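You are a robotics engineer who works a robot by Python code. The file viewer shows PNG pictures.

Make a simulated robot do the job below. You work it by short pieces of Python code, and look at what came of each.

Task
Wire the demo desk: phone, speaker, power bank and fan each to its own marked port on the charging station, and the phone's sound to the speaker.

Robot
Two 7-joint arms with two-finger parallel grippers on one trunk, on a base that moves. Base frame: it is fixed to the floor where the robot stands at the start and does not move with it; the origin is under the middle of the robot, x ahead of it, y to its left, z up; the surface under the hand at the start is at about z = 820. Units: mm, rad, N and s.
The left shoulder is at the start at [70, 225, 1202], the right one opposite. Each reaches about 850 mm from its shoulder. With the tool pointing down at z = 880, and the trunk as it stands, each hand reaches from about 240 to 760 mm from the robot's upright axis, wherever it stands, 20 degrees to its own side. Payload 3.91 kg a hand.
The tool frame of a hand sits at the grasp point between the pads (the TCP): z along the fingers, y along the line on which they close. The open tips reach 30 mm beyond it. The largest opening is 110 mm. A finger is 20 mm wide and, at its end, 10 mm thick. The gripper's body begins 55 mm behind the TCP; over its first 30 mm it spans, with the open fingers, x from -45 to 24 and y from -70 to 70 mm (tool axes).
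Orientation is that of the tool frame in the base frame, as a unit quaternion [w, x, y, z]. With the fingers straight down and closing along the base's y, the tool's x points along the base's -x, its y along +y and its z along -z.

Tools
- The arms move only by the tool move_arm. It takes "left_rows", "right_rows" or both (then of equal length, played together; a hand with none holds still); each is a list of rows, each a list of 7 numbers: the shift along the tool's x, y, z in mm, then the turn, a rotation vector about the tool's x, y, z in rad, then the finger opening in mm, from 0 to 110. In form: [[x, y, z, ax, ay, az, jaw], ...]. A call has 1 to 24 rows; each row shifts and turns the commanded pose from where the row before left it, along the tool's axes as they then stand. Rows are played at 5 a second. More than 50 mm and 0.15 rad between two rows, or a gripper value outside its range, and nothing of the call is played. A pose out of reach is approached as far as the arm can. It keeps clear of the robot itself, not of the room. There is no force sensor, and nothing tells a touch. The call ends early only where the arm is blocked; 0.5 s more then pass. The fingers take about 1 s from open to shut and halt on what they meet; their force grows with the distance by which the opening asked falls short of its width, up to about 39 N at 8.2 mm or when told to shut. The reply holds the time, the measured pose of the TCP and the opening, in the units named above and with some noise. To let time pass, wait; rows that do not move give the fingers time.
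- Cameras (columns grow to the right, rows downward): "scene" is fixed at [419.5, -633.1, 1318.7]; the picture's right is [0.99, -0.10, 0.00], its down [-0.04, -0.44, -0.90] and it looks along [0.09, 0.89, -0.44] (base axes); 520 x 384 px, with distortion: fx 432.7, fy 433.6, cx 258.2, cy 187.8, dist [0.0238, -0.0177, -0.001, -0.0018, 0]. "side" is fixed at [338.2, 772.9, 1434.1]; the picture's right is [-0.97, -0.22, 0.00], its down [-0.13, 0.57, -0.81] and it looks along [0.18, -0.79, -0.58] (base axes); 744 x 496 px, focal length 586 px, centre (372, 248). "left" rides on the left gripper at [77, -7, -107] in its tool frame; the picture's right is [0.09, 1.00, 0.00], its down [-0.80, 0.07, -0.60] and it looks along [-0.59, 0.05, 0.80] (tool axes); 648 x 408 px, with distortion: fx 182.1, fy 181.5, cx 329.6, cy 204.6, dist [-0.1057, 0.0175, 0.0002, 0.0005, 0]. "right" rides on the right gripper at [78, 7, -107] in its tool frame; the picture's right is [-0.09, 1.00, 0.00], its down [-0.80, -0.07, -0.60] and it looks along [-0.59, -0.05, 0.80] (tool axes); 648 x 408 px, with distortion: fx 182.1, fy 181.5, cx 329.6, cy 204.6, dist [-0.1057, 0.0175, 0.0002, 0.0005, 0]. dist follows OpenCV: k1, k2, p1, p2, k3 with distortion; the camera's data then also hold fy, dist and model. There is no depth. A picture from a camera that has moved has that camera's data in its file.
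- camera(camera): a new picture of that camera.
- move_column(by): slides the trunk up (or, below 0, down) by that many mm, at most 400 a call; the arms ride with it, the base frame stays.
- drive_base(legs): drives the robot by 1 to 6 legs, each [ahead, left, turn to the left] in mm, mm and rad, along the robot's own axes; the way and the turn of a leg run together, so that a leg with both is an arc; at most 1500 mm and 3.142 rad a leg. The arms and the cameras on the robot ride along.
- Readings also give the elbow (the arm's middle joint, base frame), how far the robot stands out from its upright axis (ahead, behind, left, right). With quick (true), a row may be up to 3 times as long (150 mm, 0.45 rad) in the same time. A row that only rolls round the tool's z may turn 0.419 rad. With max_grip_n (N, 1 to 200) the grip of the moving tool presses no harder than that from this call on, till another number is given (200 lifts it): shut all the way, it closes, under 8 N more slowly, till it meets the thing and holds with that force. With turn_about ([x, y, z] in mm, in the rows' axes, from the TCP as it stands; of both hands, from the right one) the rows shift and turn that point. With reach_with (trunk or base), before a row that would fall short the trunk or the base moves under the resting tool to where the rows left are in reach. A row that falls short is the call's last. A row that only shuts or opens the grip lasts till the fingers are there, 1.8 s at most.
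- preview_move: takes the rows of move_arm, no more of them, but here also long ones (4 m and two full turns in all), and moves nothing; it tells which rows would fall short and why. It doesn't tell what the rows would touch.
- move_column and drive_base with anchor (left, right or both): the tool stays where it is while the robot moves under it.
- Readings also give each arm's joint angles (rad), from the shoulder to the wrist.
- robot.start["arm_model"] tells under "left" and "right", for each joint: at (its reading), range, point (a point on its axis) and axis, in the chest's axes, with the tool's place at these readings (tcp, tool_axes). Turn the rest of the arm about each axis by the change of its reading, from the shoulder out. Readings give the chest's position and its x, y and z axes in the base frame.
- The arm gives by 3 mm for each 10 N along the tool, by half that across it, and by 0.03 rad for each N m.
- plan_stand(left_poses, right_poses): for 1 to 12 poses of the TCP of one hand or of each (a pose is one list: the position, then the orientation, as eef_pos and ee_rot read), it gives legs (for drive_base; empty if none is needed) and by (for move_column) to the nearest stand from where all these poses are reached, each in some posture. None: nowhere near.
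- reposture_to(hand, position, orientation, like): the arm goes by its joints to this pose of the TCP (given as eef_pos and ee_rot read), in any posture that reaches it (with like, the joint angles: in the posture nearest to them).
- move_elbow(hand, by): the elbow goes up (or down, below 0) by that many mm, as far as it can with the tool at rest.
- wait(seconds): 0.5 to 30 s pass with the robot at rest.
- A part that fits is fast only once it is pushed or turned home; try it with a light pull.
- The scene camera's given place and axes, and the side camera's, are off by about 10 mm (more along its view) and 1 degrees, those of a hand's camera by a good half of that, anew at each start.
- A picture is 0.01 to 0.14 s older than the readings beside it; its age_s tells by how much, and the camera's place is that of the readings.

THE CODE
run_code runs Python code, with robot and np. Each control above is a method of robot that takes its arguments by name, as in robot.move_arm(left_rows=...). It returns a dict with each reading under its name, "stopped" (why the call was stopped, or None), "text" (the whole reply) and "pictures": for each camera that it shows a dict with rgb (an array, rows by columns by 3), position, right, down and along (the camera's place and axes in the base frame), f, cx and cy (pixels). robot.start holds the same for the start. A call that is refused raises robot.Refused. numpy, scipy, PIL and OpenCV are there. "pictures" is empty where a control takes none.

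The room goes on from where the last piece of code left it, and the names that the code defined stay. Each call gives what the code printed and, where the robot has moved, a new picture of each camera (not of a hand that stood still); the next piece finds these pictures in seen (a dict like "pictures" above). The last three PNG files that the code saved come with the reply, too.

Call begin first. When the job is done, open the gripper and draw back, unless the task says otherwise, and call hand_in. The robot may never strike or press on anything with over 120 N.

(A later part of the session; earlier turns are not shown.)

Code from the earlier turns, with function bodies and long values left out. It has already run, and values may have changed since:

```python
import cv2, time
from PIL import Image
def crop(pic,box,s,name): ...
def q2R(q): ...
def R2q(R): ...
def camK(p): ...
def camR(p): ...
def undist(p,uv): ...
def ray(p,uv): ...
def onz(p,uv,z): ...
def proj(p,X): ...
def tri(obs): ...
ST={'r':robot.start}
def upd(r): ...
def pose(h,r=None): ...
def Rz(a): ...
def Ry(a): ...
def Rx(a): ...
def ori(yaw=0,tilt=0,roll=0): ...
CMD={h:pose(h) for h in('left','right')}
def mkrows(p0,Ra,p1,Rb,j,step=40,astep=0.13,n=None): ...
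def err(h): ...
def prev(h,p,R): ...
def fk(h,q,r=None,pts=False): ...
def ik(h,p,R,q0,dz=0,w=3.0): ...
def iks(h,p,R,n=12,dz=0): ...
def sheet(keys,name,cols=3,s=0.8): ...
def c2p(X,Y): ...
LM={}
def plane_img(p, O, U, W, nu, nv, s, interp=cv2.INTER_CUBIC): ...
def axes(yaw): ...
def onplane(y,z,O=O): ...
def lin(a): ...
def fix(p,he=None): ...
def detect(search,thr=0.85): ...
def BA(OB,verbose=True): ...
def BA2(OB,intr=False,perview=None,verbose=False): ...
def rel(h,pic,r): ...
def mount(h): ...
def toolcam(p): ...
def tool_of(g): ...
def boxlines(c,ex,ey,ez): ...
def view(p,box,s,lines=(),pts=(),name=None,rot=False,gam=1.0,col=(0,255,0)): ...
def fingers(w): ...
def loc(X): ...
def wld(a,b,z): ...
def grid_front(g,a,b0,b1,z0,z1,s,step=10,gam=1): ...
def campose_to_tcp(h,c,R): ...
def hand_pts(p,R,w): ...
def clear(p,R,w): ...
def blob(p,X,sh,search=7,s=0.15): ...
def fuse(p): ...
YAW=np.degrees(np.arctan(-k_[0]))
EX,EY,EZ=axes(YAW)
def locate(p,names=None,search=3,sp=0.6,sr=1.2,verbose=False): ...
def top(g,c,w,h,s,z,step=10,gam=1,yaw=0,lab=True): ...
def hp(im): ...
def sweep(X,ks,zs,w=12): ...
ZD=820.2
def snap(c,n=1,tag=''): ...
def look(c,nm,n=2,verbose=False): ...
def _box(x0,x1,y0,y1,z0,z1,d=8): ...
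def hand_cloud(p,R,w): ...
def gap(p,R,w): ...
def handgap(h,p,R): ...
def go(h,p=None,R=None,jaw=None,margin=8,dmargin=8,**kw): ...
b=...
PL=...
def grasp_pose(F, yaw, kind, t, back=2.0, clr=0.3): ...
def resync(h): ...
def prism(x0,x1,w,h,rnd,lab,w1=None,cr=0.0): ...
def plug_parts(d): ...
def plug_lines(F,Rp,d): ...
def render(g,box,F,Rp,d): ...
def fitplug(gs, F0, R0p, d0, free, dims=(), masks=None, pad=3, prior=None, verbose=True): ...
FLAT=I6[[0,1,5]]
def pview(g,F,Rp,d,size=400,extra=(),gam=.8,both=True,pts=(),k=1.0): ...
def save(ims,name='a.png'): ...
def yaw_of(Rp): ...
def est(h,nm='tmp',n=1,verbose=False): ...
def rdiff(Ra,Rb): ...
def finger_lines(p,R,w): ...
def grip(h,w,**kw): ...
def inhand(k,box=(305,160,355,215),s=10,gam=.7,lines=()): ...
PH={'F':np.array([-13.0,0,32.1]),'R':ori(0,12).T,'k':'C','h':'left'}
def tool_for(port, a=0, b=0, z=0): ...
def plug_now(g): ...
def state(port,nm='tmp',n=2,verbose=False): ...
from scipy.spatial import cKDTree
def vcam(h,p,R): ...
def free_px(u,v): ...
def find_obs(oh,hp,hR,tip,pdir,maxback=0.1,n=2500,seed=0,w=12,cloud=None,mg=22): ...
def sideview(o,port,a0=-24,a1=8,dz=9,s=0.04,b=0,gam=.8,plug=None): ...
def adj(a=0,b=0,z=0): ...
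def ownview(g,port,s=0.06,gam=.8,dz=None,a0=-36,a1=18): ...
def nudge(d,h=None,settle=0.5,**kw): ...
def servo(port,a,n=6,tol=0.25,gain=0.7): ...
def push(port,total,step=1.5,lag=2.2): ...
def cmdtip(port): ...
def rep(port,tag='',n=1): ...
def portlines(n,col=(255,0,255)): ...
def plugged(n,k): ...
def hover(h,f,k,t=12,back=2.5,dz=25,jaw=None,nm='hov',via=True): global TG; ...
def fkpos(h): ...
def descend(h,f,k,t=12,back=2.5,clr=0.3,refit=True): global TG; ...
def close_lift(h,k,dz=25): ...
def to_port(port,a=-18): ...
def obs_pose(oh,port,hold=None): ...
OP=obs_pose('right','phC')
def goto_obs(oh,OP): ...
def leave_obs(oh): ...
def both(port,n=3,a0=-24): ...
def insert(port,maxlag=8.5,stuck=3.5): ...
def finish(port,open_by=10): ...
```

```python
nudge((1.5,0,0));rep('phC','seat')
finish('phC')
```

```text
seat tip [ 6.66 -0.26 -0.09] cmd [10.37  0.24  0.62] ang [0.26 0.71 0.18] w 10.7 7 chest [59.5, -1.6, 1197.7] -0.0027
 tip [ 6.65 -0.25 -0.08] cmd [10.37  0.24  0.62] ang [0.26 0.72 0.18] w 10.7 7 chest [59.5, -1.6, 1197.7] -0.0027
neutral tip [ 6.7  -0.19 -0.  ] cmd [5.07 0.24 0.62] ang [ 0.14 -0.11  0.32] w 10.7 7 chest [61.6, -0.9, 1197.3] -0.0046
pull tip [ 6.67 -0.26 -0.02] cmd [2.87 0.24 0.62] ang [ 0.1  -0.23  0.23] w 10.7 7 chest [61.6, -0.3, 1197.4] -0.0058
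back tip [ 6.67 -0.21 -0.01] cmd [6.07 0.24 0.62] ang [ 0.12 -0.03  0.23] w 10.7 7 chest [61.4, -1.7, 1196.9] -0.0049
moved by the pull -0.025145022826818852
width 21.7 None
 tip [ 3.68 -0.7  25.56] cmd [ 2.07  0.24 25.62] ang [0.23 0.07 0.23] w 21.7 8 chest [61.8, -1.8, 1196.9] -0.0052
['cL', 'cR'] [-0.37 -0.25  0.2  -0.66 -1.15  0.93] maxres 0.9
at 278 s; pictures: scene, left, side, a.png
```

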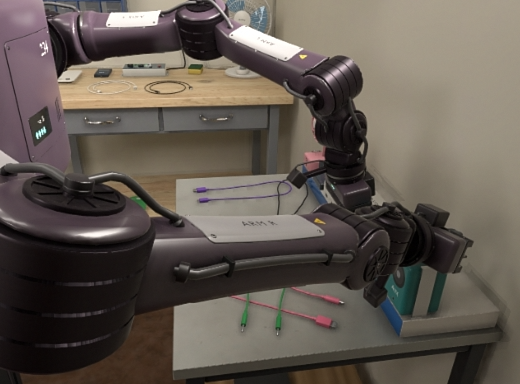

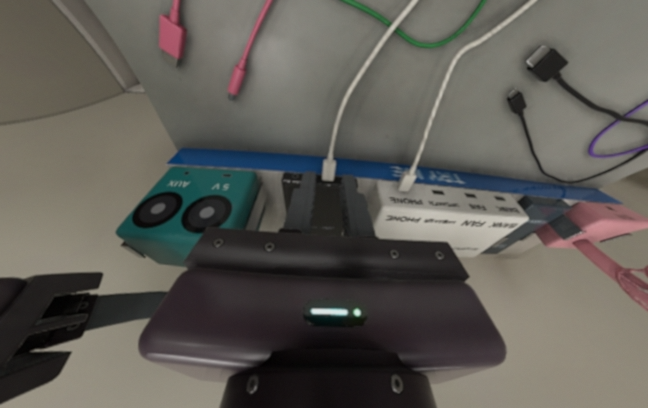

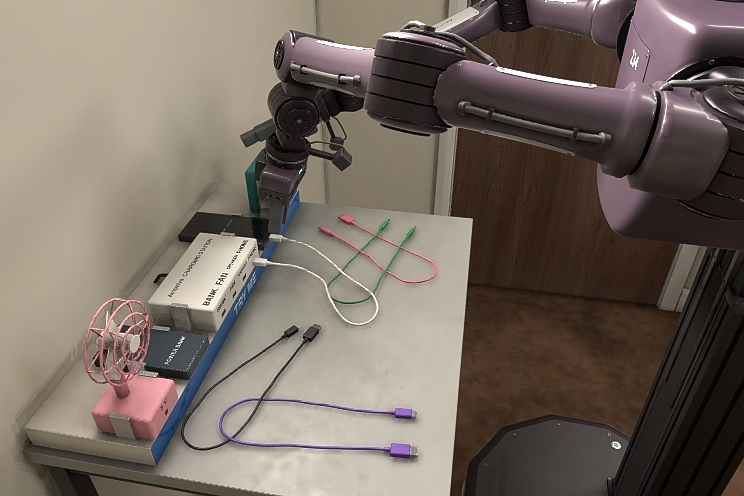

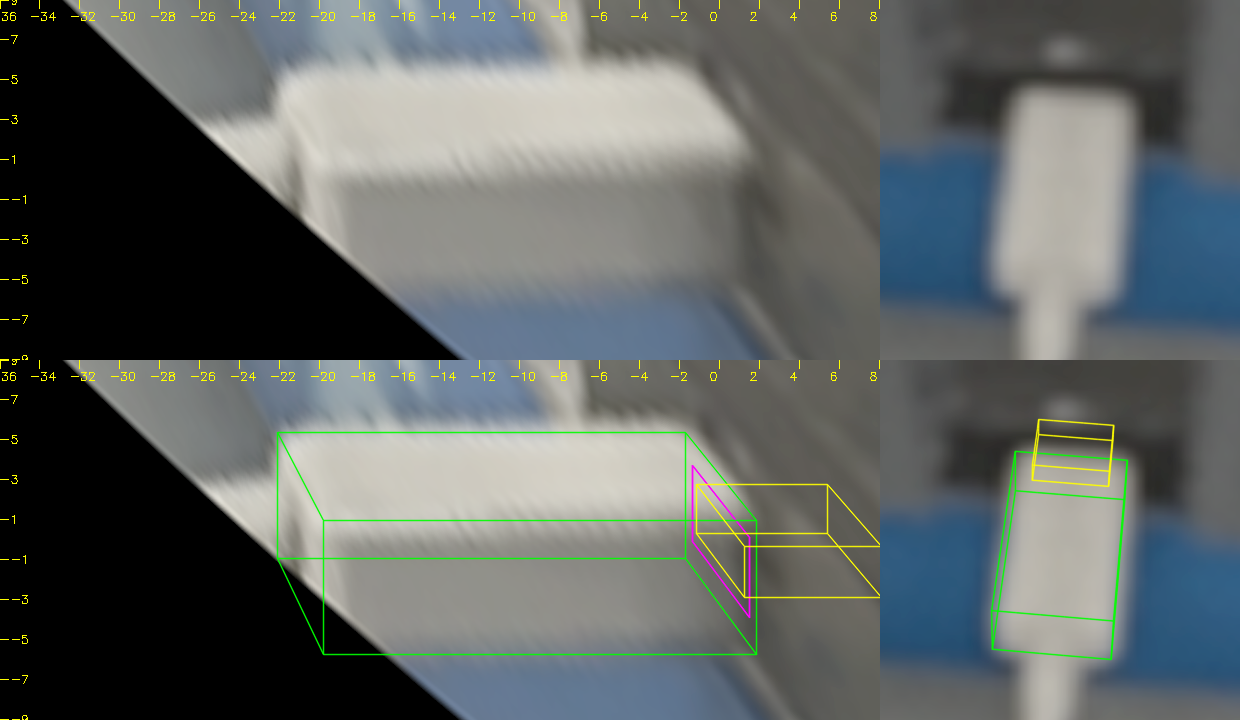

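```python
go('left',CMD['left'][0]+[-15,0,40],margin=0,step=15);plugged('phC','C')
leave_obs('right');go('right',[590,-240,1020],ori(20,35))
go('left',[640,150,960],ori(0,12),jaw=35)
go('left',[620,170,930],ori(-20,5));upd(robot.wait(seconds=.5));g=look('left','ov1',3,True)
Image.fromarray(top(g,(590,220),400,220,0.27,825,step=20)).save('a.png')
```

```text
left at [667.1  -1.7 956.3] err [ 1.35 -0.05  1.4 ] [0.23 0.04 0.28] w 21.7 q [ 1.79  0.02 -1.91  1.06 -1.29  0.16  2.68]
right at [ 737.3 -165.4  996.5] err [ 3.95  2.07 -0.3 ] [ 0.15  0.12 -0.13] w 0.0 q [ 1.5   0.98 -1.83  1.67 -0.03 -0.14  1.55]
right at [ 668.4 -213.6 1022.8] err [2.71 2.31 1.  ] [ 0.17  0.03 -0.15] w 0.0 q [ 1.57  1.28 -1.85  1.94 -0.07 -0.12  1.51]
right at [ 592.8 -237.9 1018. ] err [ 2.8  2.1 -2. ] [ 0.23 -0.06 -0.01] w 0.0 q [ 1.83  1.2  -1.72  2.05 -1.07 -0.17  2.05]
left at [638.9 148.8 960.7] err [-1.1 -1.2  0.7] [-0.14 -0.17  0.22] w 34.7 q [ 1.85  0.52 -1.93  1.5  -1.25  0.08  2.56]
left at [620.5 169.9 929.6] err [ 0.5 -0.1 -0.4] [-0.07 -0.11  0.06] w 34.7 q [ 1.83  0.55 -1.99  1.48 -1.23  0.19  2.15]
['stF', 'sp5', 'spA', 'fan', 'cL', 'cR'] [-0.74 -0.23  0.97 -0.25  1.23  0.28] maxres 3.3
at 286 s; pictures: scene, right, left, side, a.png
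```

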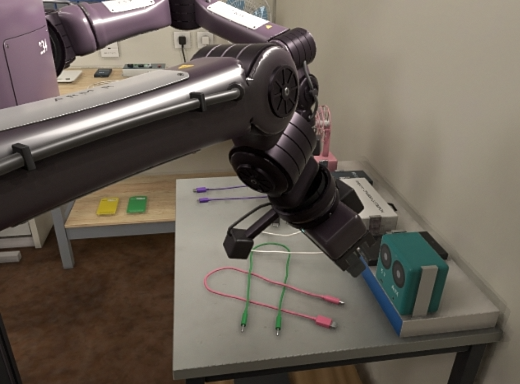

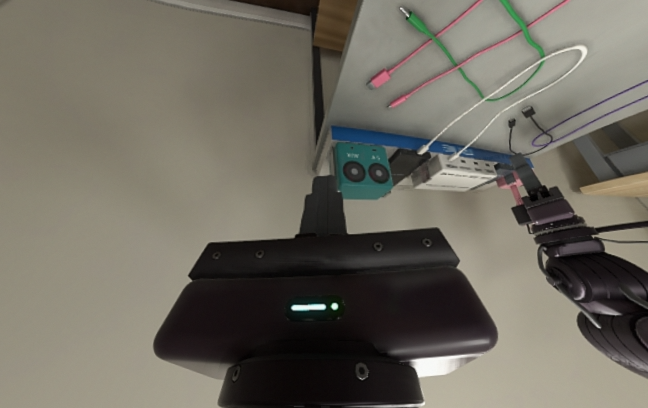

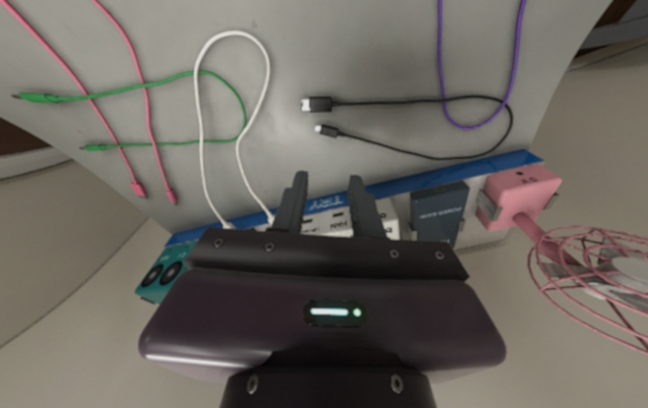

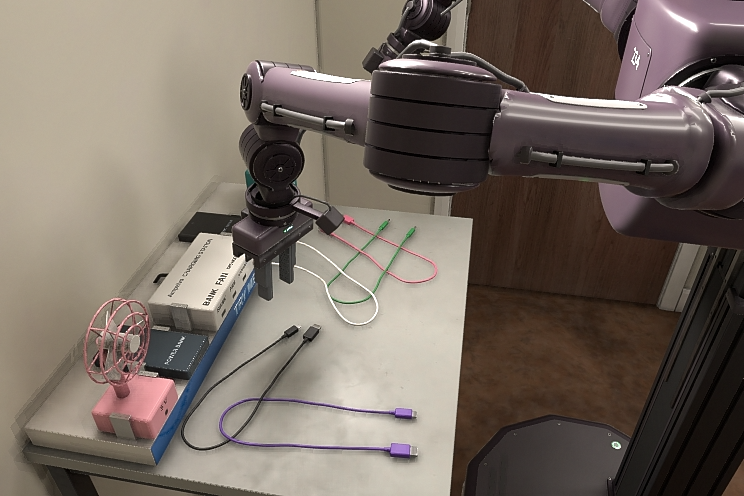

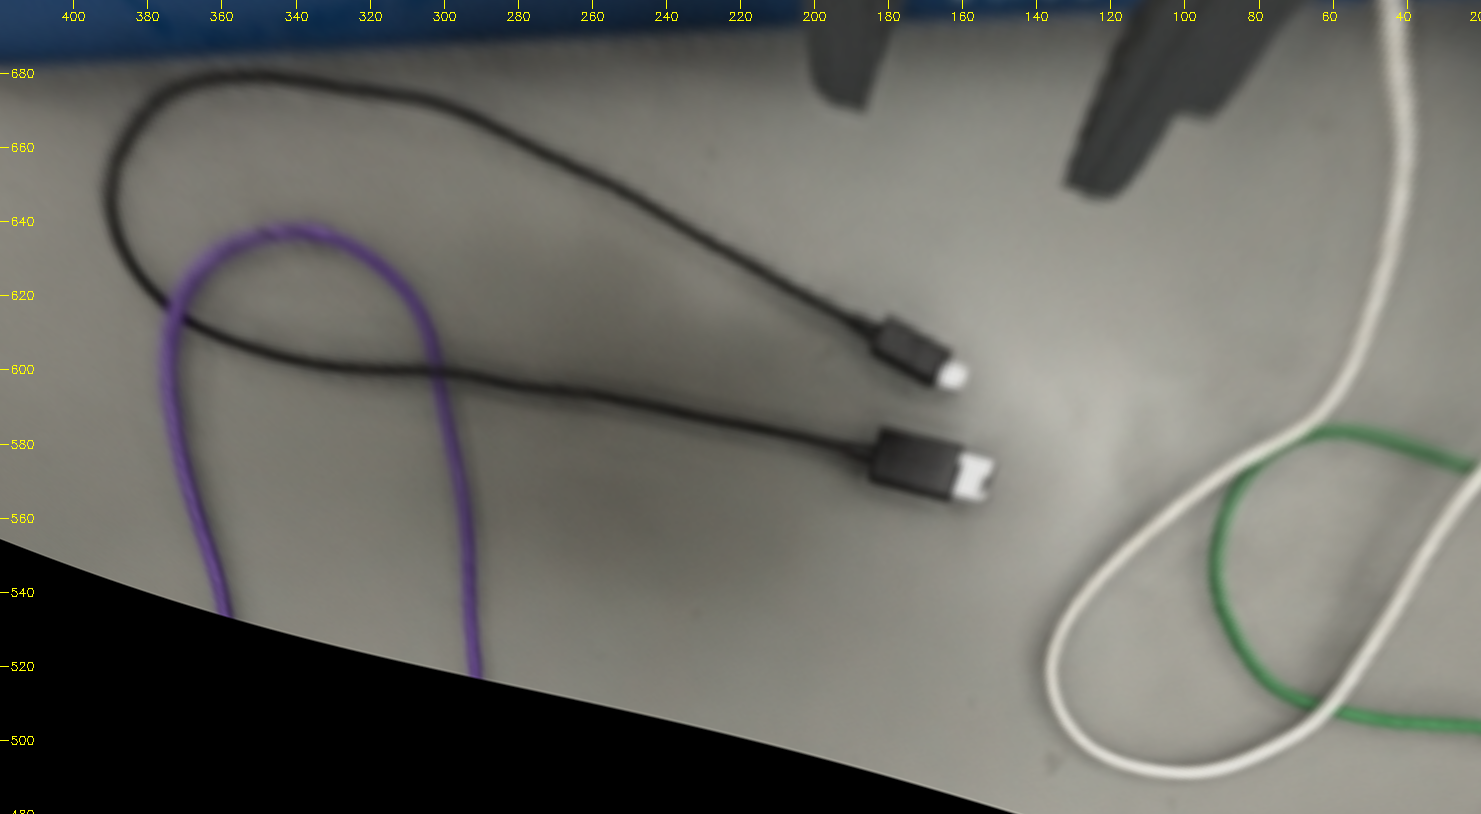

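```python
bA=fitplug([g],np.array([572,162,ZD+3.75]),Rz(-103),PL['A'],FLAT)
go('left',[600,170,930],ori(-60,12))
p,R,g=hover('left',bA,'A',jaw=22,back=3)
bA=fitplug([g],bA[0],bA[1],PL['A'],FLAT,prior=[2,2,4])
bA=descend('left',bA,'A',back=3)
```

```text
fit [572.31 162.04 823.95] ypr [-102.51    0.      0.  ] dx [-0.11  0.29  0.49] {} rms 12.1
left at [601.8 171.8 930.2] err [1.8 1.8 0.2] [-0.15 -0.11 -0.09] w 34.7 q [ 1.9   0.69 -2.07  1.64 -1.06  0.26  1.49]
left at [577.8 180.2 912.1] err [ 1.37 -0.41  0.18] [0.01 0.09 0.18] w 21.6 q [ 1.91  0.66 -2.19  1.6  -1.01  0.41  0.74]
left at [577.9 180.4 876.1] err [ 1.47 -0.21 -0.82] [-0.02 -0.09 -0.05] w 21.6 q [ 1.83  0.64 -2.19  1.57 -0.96  0.36  0.73]
pose err [ 1.49 -0.11 -1.14] [-0.07 -0.17  0.08] ['stB', 'stF', 'stS']
fit [571.5  162.4  823.95] ypr [-105.29    0.      0.  ] dx [-0.17 -0.87 -2.78] {} rms 10.2
12 tool-target [ 1.5   0.34 10.97] ang [-0.02 -0.03  0.17] plug shift [-0.01 -0.31  0.  ] -2.0 3
4 tool-target [-1.15 -0.11  4.24] ang [-0.06 -0.41 -0.05] plug shift [ 0.05 -0.01  0.  ] 1.0 3
0 tool-target [-0.8  -0.27  0.22] ang [ 0.02 -0.32  0.02] plug shift [0.19 0.39 0.  ] 4.1 3
in hand [-12.41   0.    31.43] lateral 0.9227047372733166
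at 296 s; pictures: scene, left, side, a.png
```

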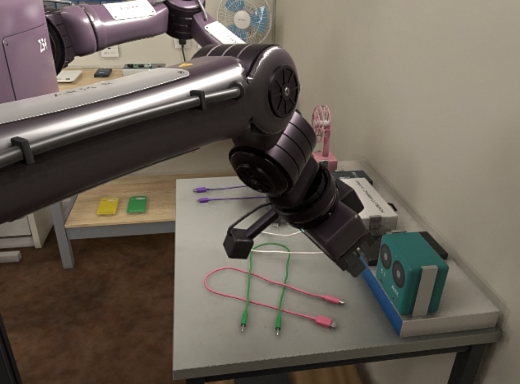

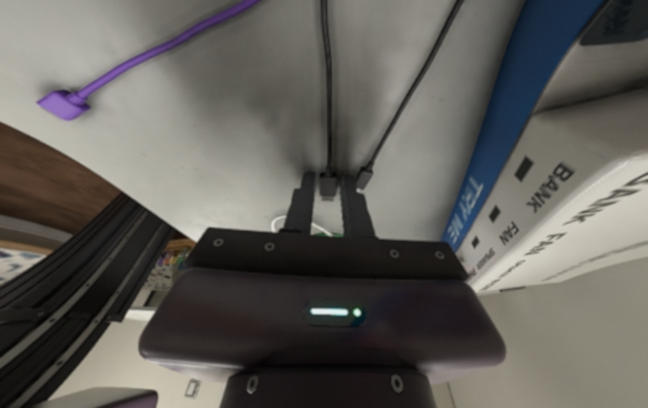

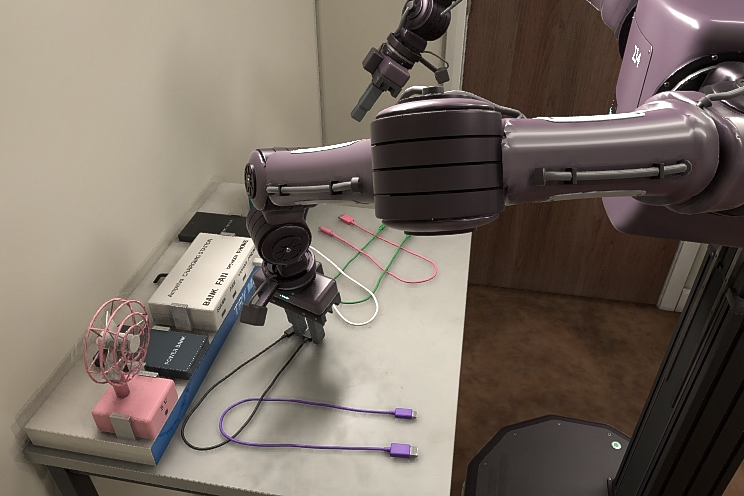

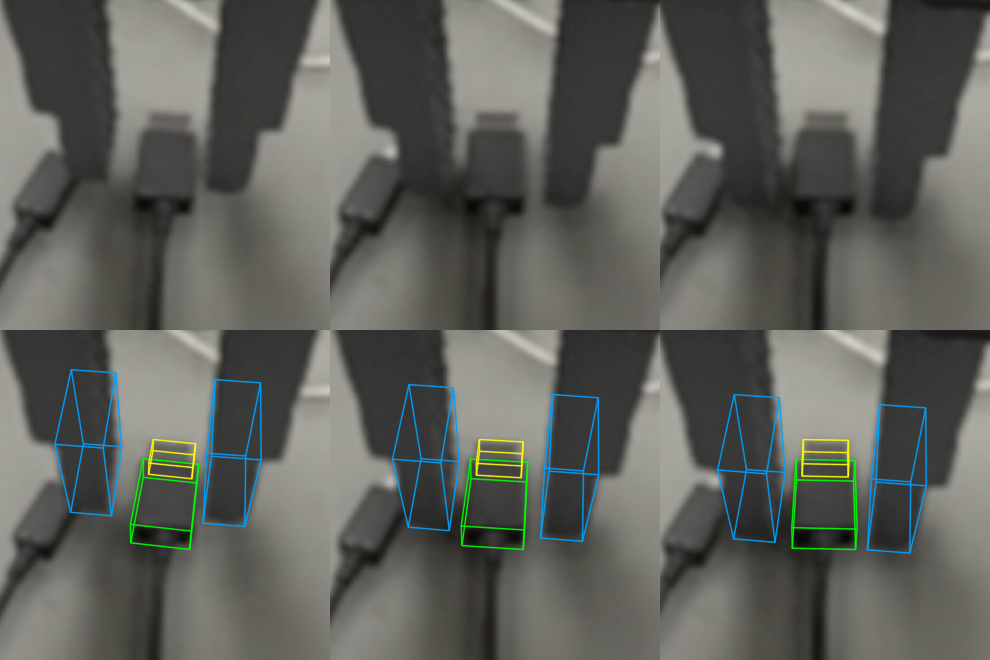

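```python
close_lift('left','A')
go('left',[540,220,980],ori(-120,12),step=12)
go('left',[470,270,1040],ori(-140,12),step=12)
```

```text
width 18.8 None
width 14.1 None
left at [577.5 182.1 876.7] err [ 1.59  1.74 -1.13] [ 0.06 -0.27  0.03] w 14.1 q [ 1.81  0.65 -2.15  1.55 -1.01  0.36  0.62]
left at [540.6 220.1 981.2] err [0.6 0.1 1.2] [-0.03 -0.36 -0.03] w 14.3 q [ 2.09  0.8  -2.16  1.73 -1.23  0.5   0.38]
left at [ 471.9  270.  1039.7] err [ 1.9  0.  -0.3] [-0.37 -0.03  0.15] w 14.3 q [ 2.4   0.96 -2.29  1.93 -1.41  0.62 -0.03]
at 305 s; pictures: scene, left, side, b.png
```

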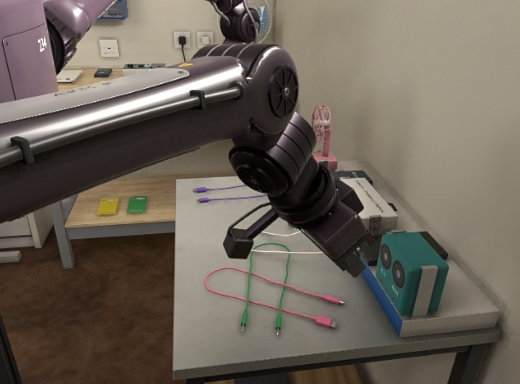

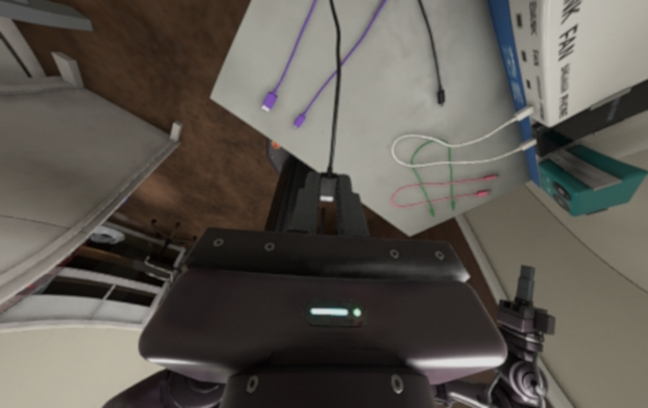

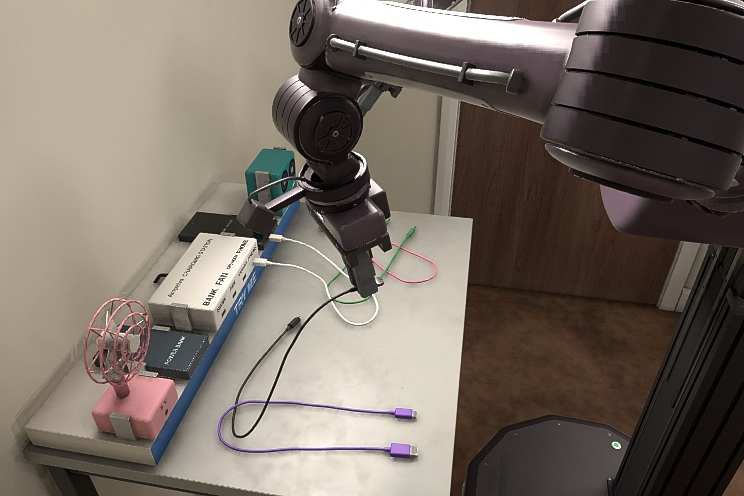

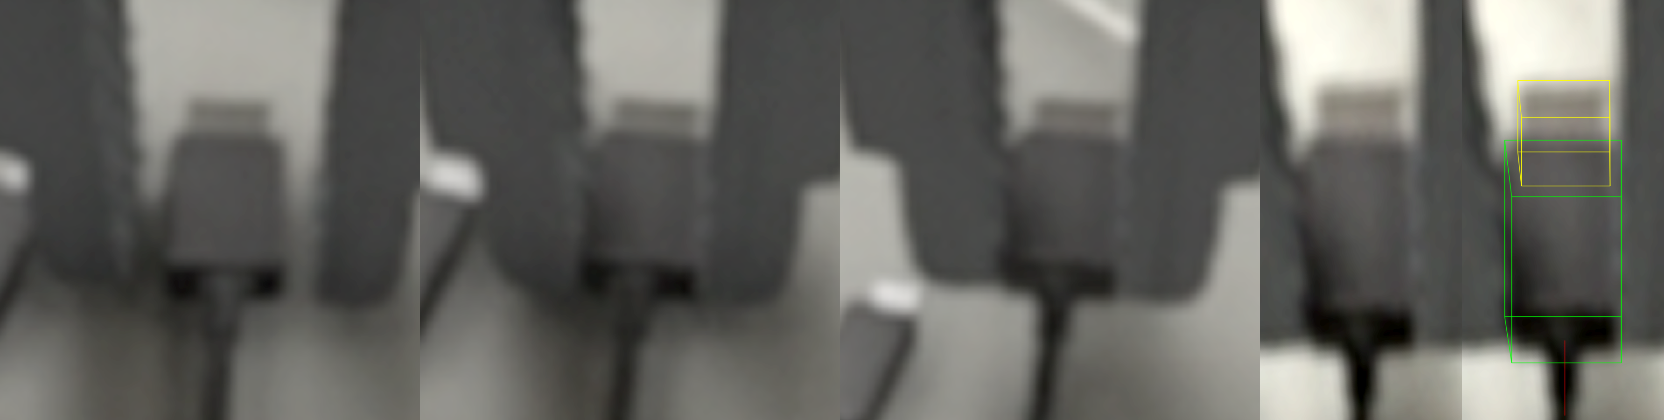

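```python
def column(by):
    z0=ST['r']['chest position'][2];r=upd(robot.move_column(by=by));dz=r['chest position'][2]-z0
    for h in CMD: CMD[h]=(CMD[h][0]+[0,0,by],CMD[h][1])
    print('column',round(dz,1),r['stopped'],[err(h)[0] for h in CMD],r['trunk travel left (down, up)'])
go('left',[470,330,1030],ori(-170,12),step=12)
ims=[]
for i in range(3):
    column(60);ims.append(snap('side')['rgb'][200:496,100:500])
save(ims)
```

```text
left at [ 471.7  330.8 1029.5] err [ 1.7  0.8 -0.5] [ 0.12 -0.01 -0.09] w 14.3 q [ 2.47  0.93 -2.48  1.85 -1.46  0.6  -0.73]
column 58.6 None [array([ 1.2,  2.1, -2.4]), array([ 3.6,  4.5, -0.6])] [-757.0, 183.0]
column 59.2 None [array([ 0.5,  2.1, -1.4]), array([ 4.7,  4.5, -1.4])] [-817.0, 123.0]
column 61.0 None [array([ 1.5,  1.3, -2.1]), array([ 4.8,  5.2, -1.5])] [-877.0, 63.0]
at 313 s; pictures: scene, right, left, side, a.png
```

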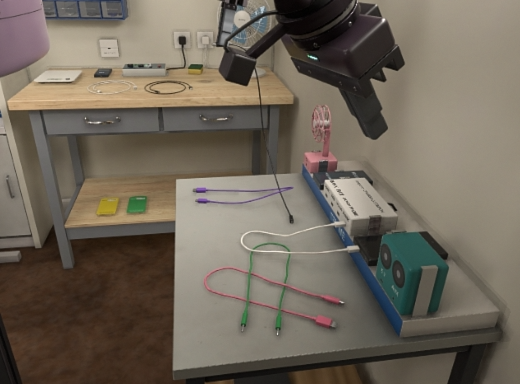

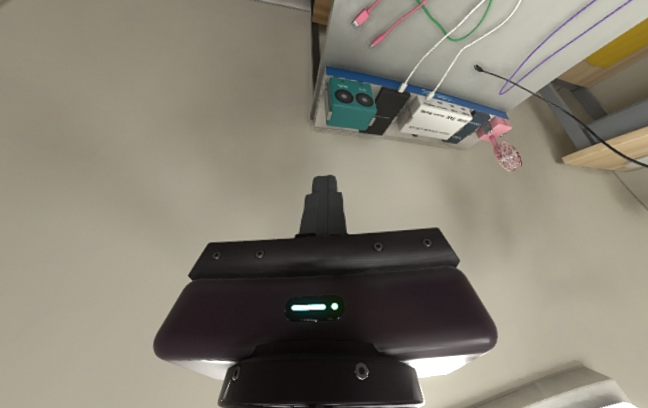

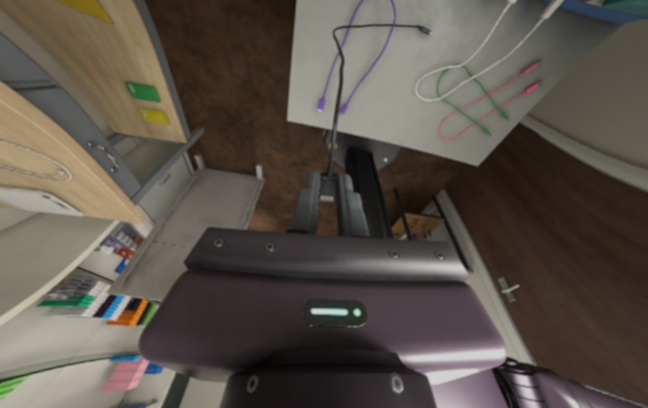

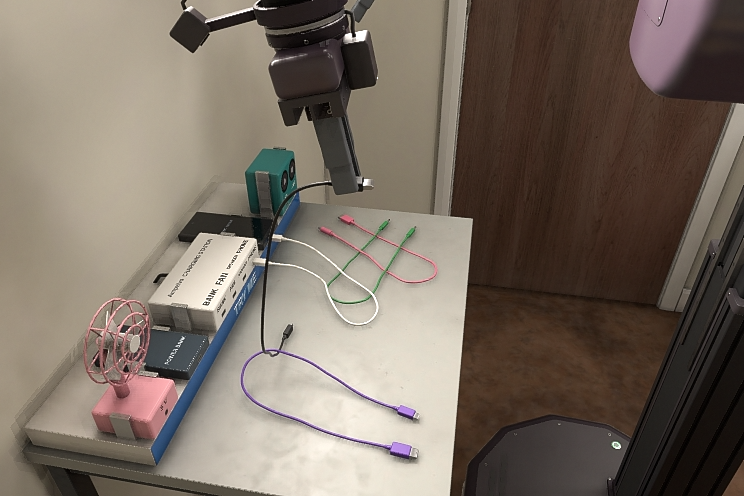

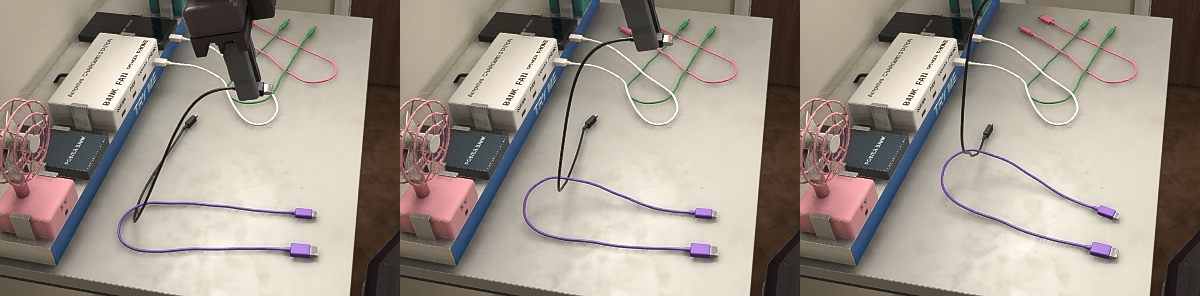

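```python
ims=[]
column(55);ims.append(snap('side')['rgb'][200:496,100:500])
for z,t in[(1300,16),(1335,20)]:
    print(prev('left',[470,330,z],ori(-170,t)),prev('left',[470,300,z],ori(-150,t)),prev('left',[500,330,z],ori(-100,t+15)))
print(ST['r']['left_joint angles'])
save(ims)
```

```text
column 56.4 None [array([ 1.9,  1.8, -1.5]), array([4.8, 4.8, 0.3])] [-932.0, 8.0]
left hand would fall short: row 7, 8 (row 7: joint 3, 5 at its end (1 is at the shoulder); short by 4.0 mm and 0.0 rad; another posture of the arm reaches the last pose; with reach_with the robot looks for a place from which the rows are in reach) every row is in reach every row is in reach
left hand would fall short: row 4, 5, 6, 7, 8 (row 4: joint 3, 5 at its end (1 is at the shoulder); short by 8.0 mm and 0.017 rad; another posture of the arm reaches the last pose; with reach_with the robot looks for a place from which the rows are in reach) left hand would fall short: row 7 (row 7: joint 3, 5 at its end (1 is at the shoulder); short by 10.0 mm and 0.052 rad; another posture of the arm reaches the last pose; with reach_with the robot looks for a place from which the rows are in reach) every row is in reach
[2.471, 0.93, -2.478, 1.852, -1.468, 0.592, -0.73]
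at 315 s; pictures: scene, right, left, side, a.png
```

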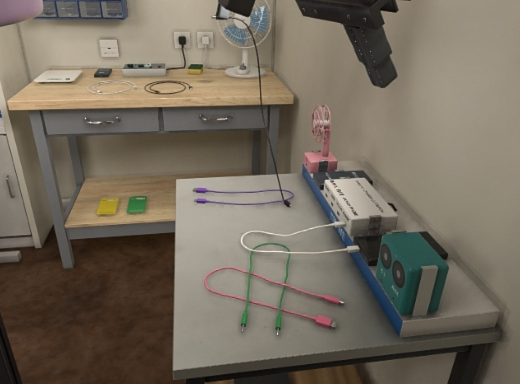

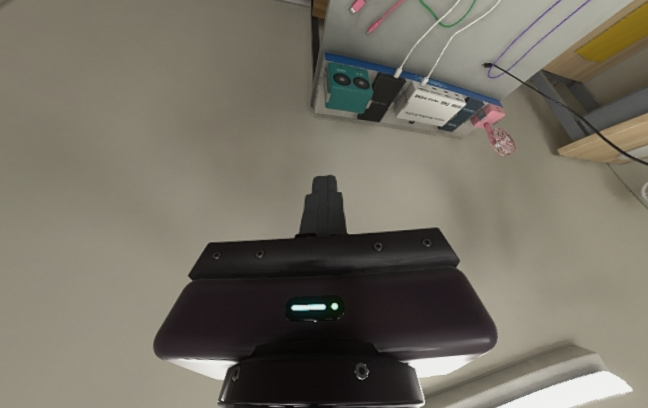

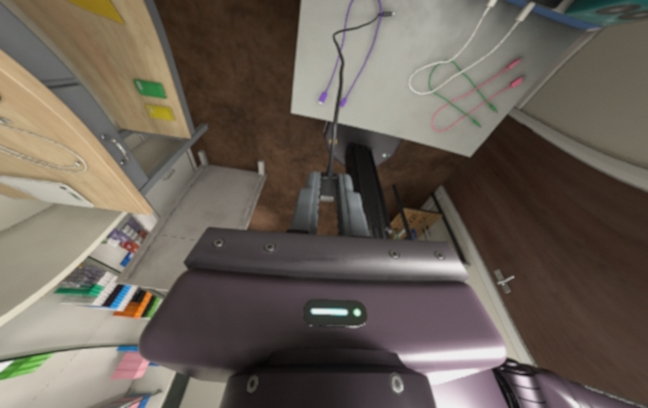

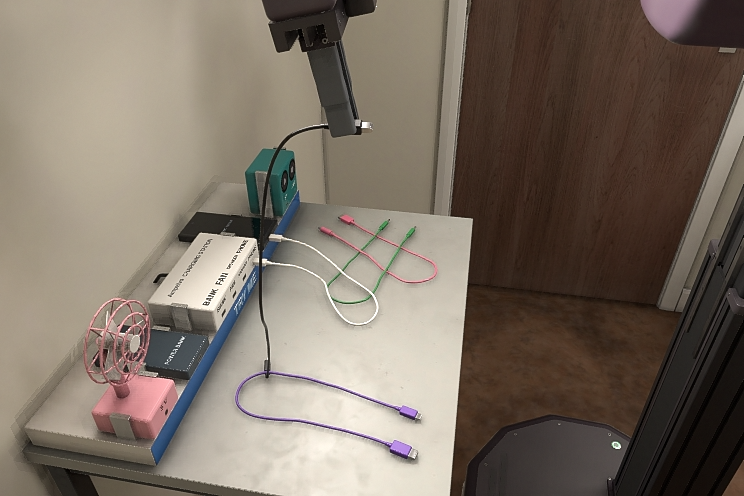

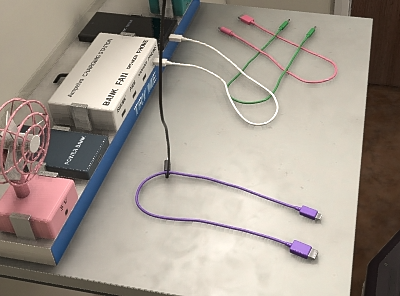

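```python
go('left',[475,310,1300],ori(-145,20),step=8)
upd(robot.wait(seconds=1));a=snap('side')['rgb'][200:496,100:500]
print(prev('left',[490,300,1325],ori(-120,28)))
save([cv2.resize(a,None,fx=2.5,fy=2.5,interpolation=cv2.INTER_CUBIC)])
```

```text
left at [ 476.2  311.1 1298.3] err [ 1.2  1.1 -1.7] [-0.23 -0.02 -0.08] w 14.3 q [ 2.51  0.85 -2.52  1.74 -1.47  0.85 -0.39]
every row is in reach
at 317 s; pictures: scene, left, side, a.png
```

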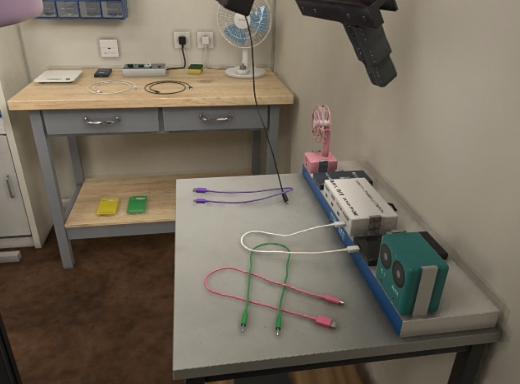

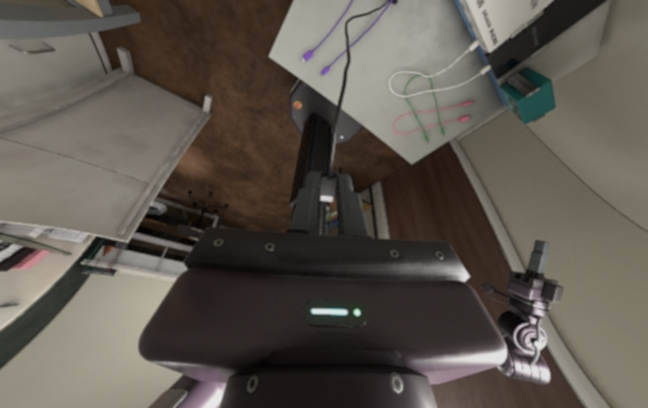

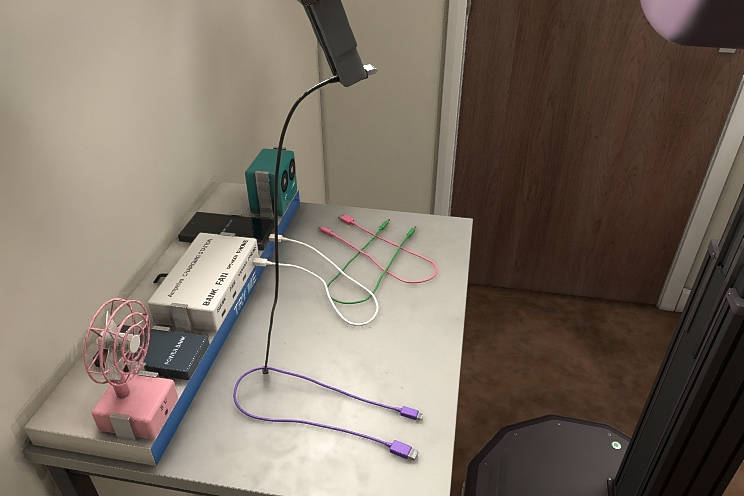

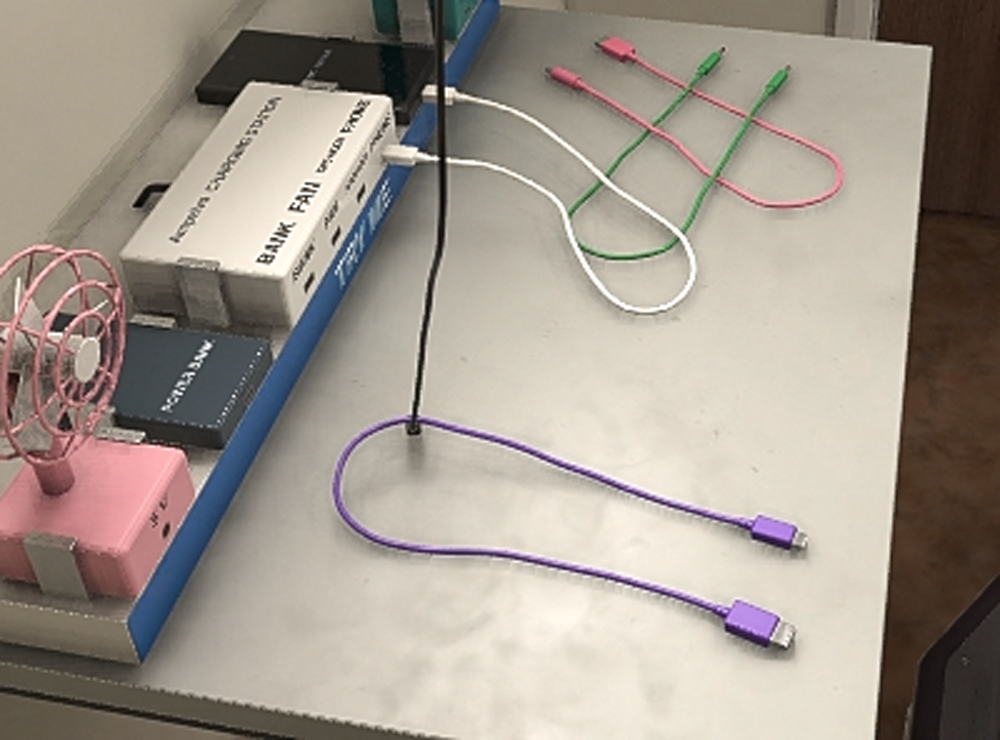

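```python
for p_,R_ in [([490,345,1325],ori(-120,30))]:
    go('left',p_,R_,step=8)
upd(robot.wait(seconds=1.5));a=snap('side')['rgb'][200:496,100:500];b=snap('scene')['rgb'][110:258,150:350]
save([cv2.resize(a,None,fx=2,fy=2,interpolation=cv2.INTER_CUBIC),cv2.resize(b,None,fx=4,fy=4,interpolation=cv2.INTER_CUBIC)])
```

```text
Traceback (most recent call last):
  File "code61", line 3, in <module>
    go('left',p_,R_,step=8)
    ~~^^^^^^^^^^^^^^^^^^^^^
  File "code25", line 33, in go
    if t!='every row is in reach': raise RuntimeError(t)
                                   ^^^^^^^^^^^^^^^^^^^^^
RuntimeError: left hand would fall short: row 3, 4, 5, 7 (row 3: joint 3, 5 at its end (1 is at the shoulder); short by 6.0 mm and 0.052 rad; another posture of the arm reaches the last pose; with reach_with the robot looks for a place from which the rows are in reach)
at 317 s; pictures: scene, side
```

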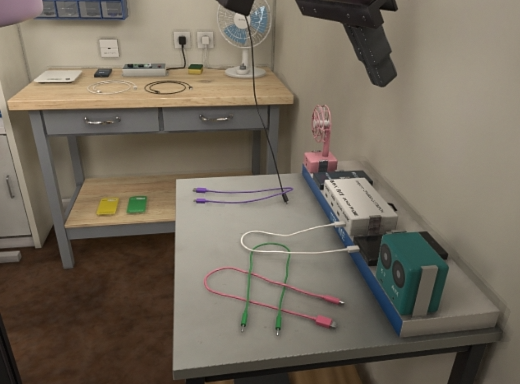

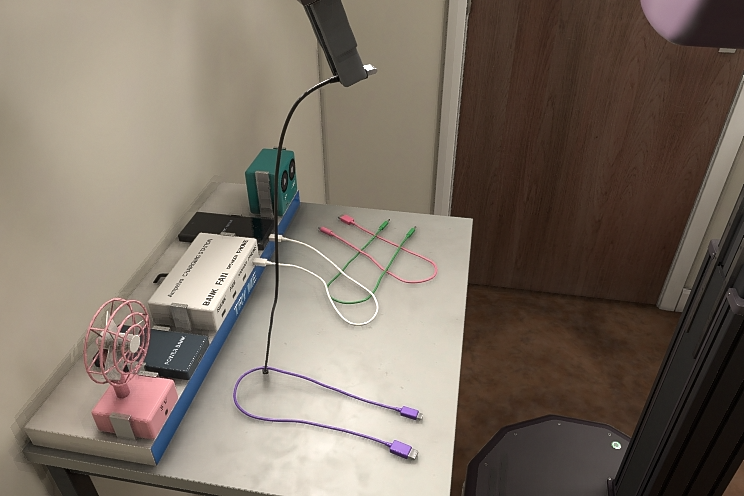

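```python
c=[([500,300,1300],ori(-100,28)),([510,300,1305],ori(-90,35)),([520,310,1330],ori(-80,40))]
for p_,R_ in c: print(prev('left',p_,R_))
for p_,R_ in c: go('left',p_,R_,step=8,astep=.06)
upd(robot.wait(seconds=1.5));a=snap('side')['rgb'][200:496,100:500];b=snap('scene')['rgb'][110:258,150:350]
save([cv2.resize(a,None,fx=2,fy=2,interpolation=cv2.INTER_CUBIC),cv2.resize(b,None,fx=4,fy=4,interpolation=cv2.INTER_CUBIC)])
```

```text
every row is in reach
every row is in reach
every row is in reach
left at [ 500.7  302.  1298.7] err [ 0.7  2.  -1.3] [-0.2  -0.06 -0.02] w 14.3 q [ 2.44  1.14 -2.34  1.76 -1.35  0.79  0.43]
left at [ 510.   302.5 1304. ] err [ 0.   2.5 -1. ] [-0.15 -0.13 -0.13] w 14.3 q [ 2.42  1.25 -2.29  1.76 -1.28  0.79  0.59]
left at [ 519.9  313.7 1329.7] err [-0.1  3.7 -0.3] [-0.34  0.01  0.08] w 14.3 q [ 2.44  1.35 -2.23  1.76 -1.26  0.78  0.74]
at 326 s; pictures: scene, left, side, a.png
```

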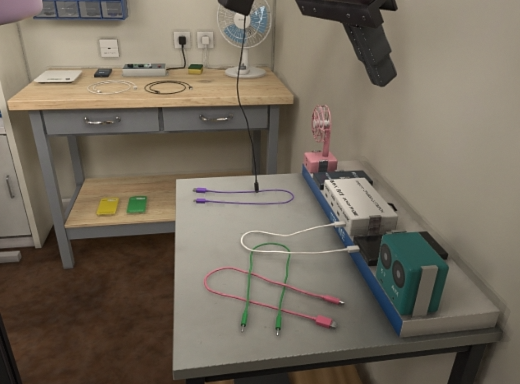

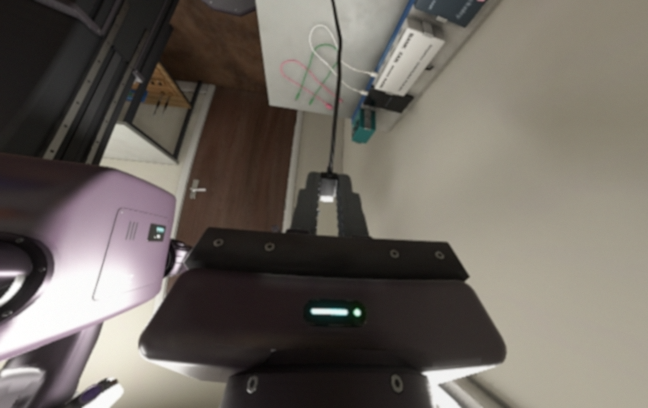

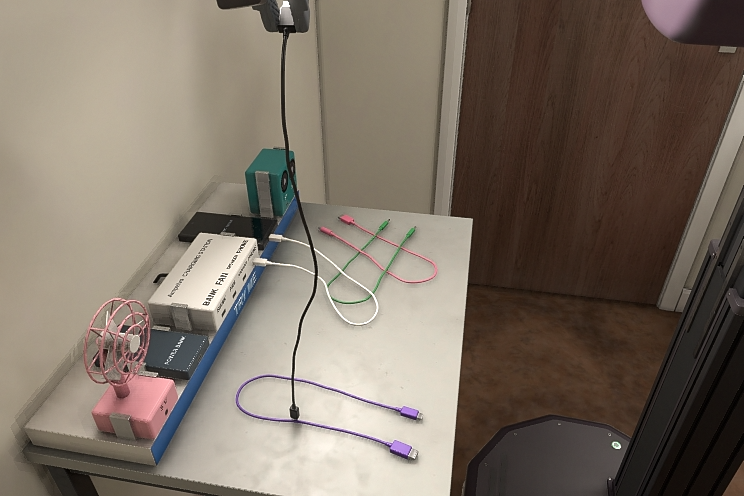

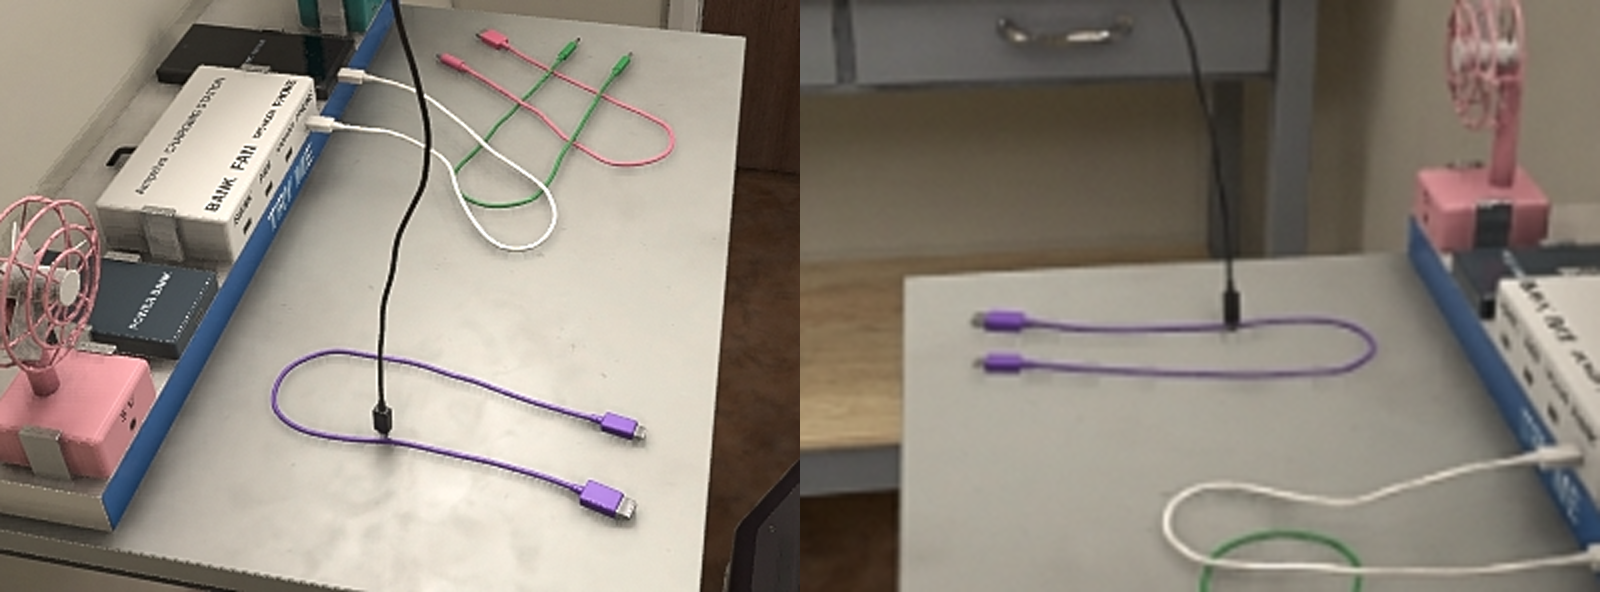

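```python
def pics(nm='a.png'):
    a=snap('side')['rgb'][180:496,130:500];b=snap('scene')['rgb'][150:361,160:400]
    save([cv2.resize(a,None,fx=2,fy=2,interpolation=cv2.INTER_CUBIC),cv2.resize(b,(719,632),interpolation=cv2.INTER_CUBIC)],nm)
go('left',[500,290,1335],ori(-85,40),step=6,astep=.04)
go('left',[430,195,1338],ori(-90,40),step=6,astep=.04)
upd(robot.wait(seconds=4));pics()
```

```text
left at [ 500.6  290.5 1334.4] err [ 0.6  0.5 -0.6] [-0.07 -0.2   0.16] w 14.3 q [ 2.44  1.35 -2.2   1.83 -1.29  0.81  0.73]
left at [ 430.6  196.6 1338.1] err [0.6 1.6 0.1] [ 0.13 -0.18 -0.02] w 14.3 q [ 2.42  1.42 -2.06  2.22 -1.16  0.75  1.06]
at 337 s; pictures: scene, left, side, a.png
```

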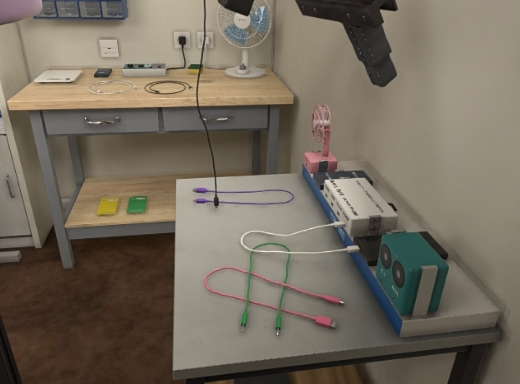

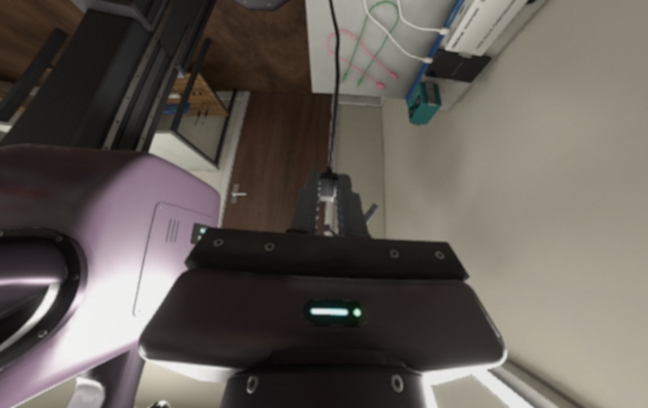

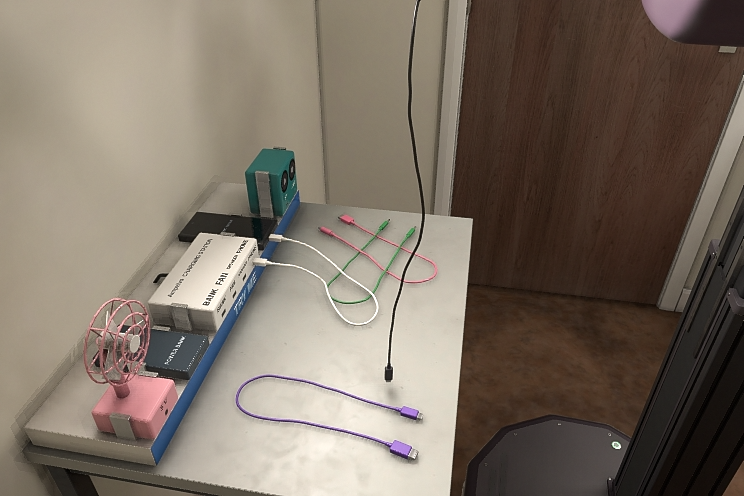

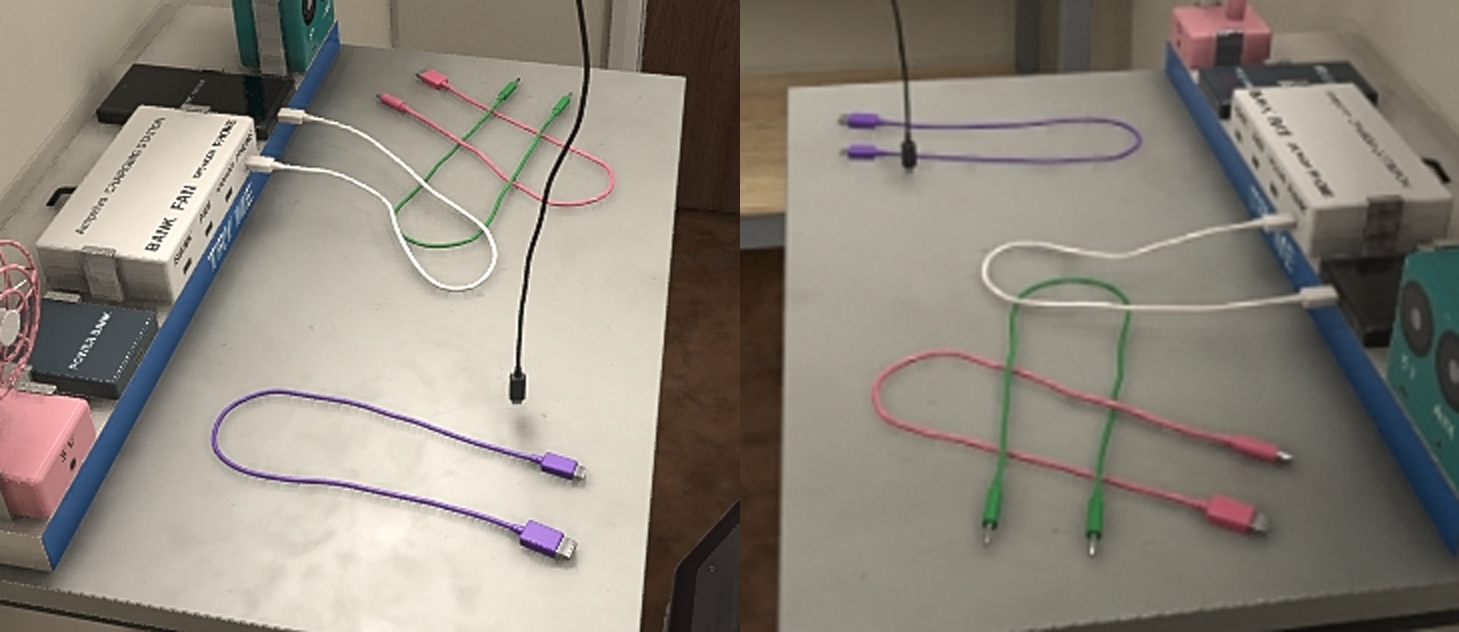

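```python
go('left',[428,180,1310],ori(-90,38),step=6)
go('left',[425,110,1270],ori(-90,32),step=6,astep=.04)
go('left',[425,60,1210],ori(-90,25),step=6,astep=.04)
upd(robot.wait(seconds=1));pics()
```

```text
left at [ 430.2  180.9 1309.6] err [ 2.2  0.9 -0.4] [-0.38 -0.08  0.03] w 14.3 q [ 2.43  1.39 -2.16  2.26 -1.07  0.66  1.1 ]
left at [ 427.5  111.  1268.3] err [ 2.5  1.  -1.7] [-0.44 -0.12 -0.13] w 14.3 q [ 2.26  1.12 -2.12  2.32 -0.87  0.45  1.34]
left at [ 427.    59.5 1208.9] err [ 2.  -0.5 -1.1] [-0.16  0.04  0.16] w 14.3 q [ 2.1   0.8  -2.12  2.27 -0.78  0.23  1.5 ]
at 347 s; pictures: scene, left, side, a.png
```

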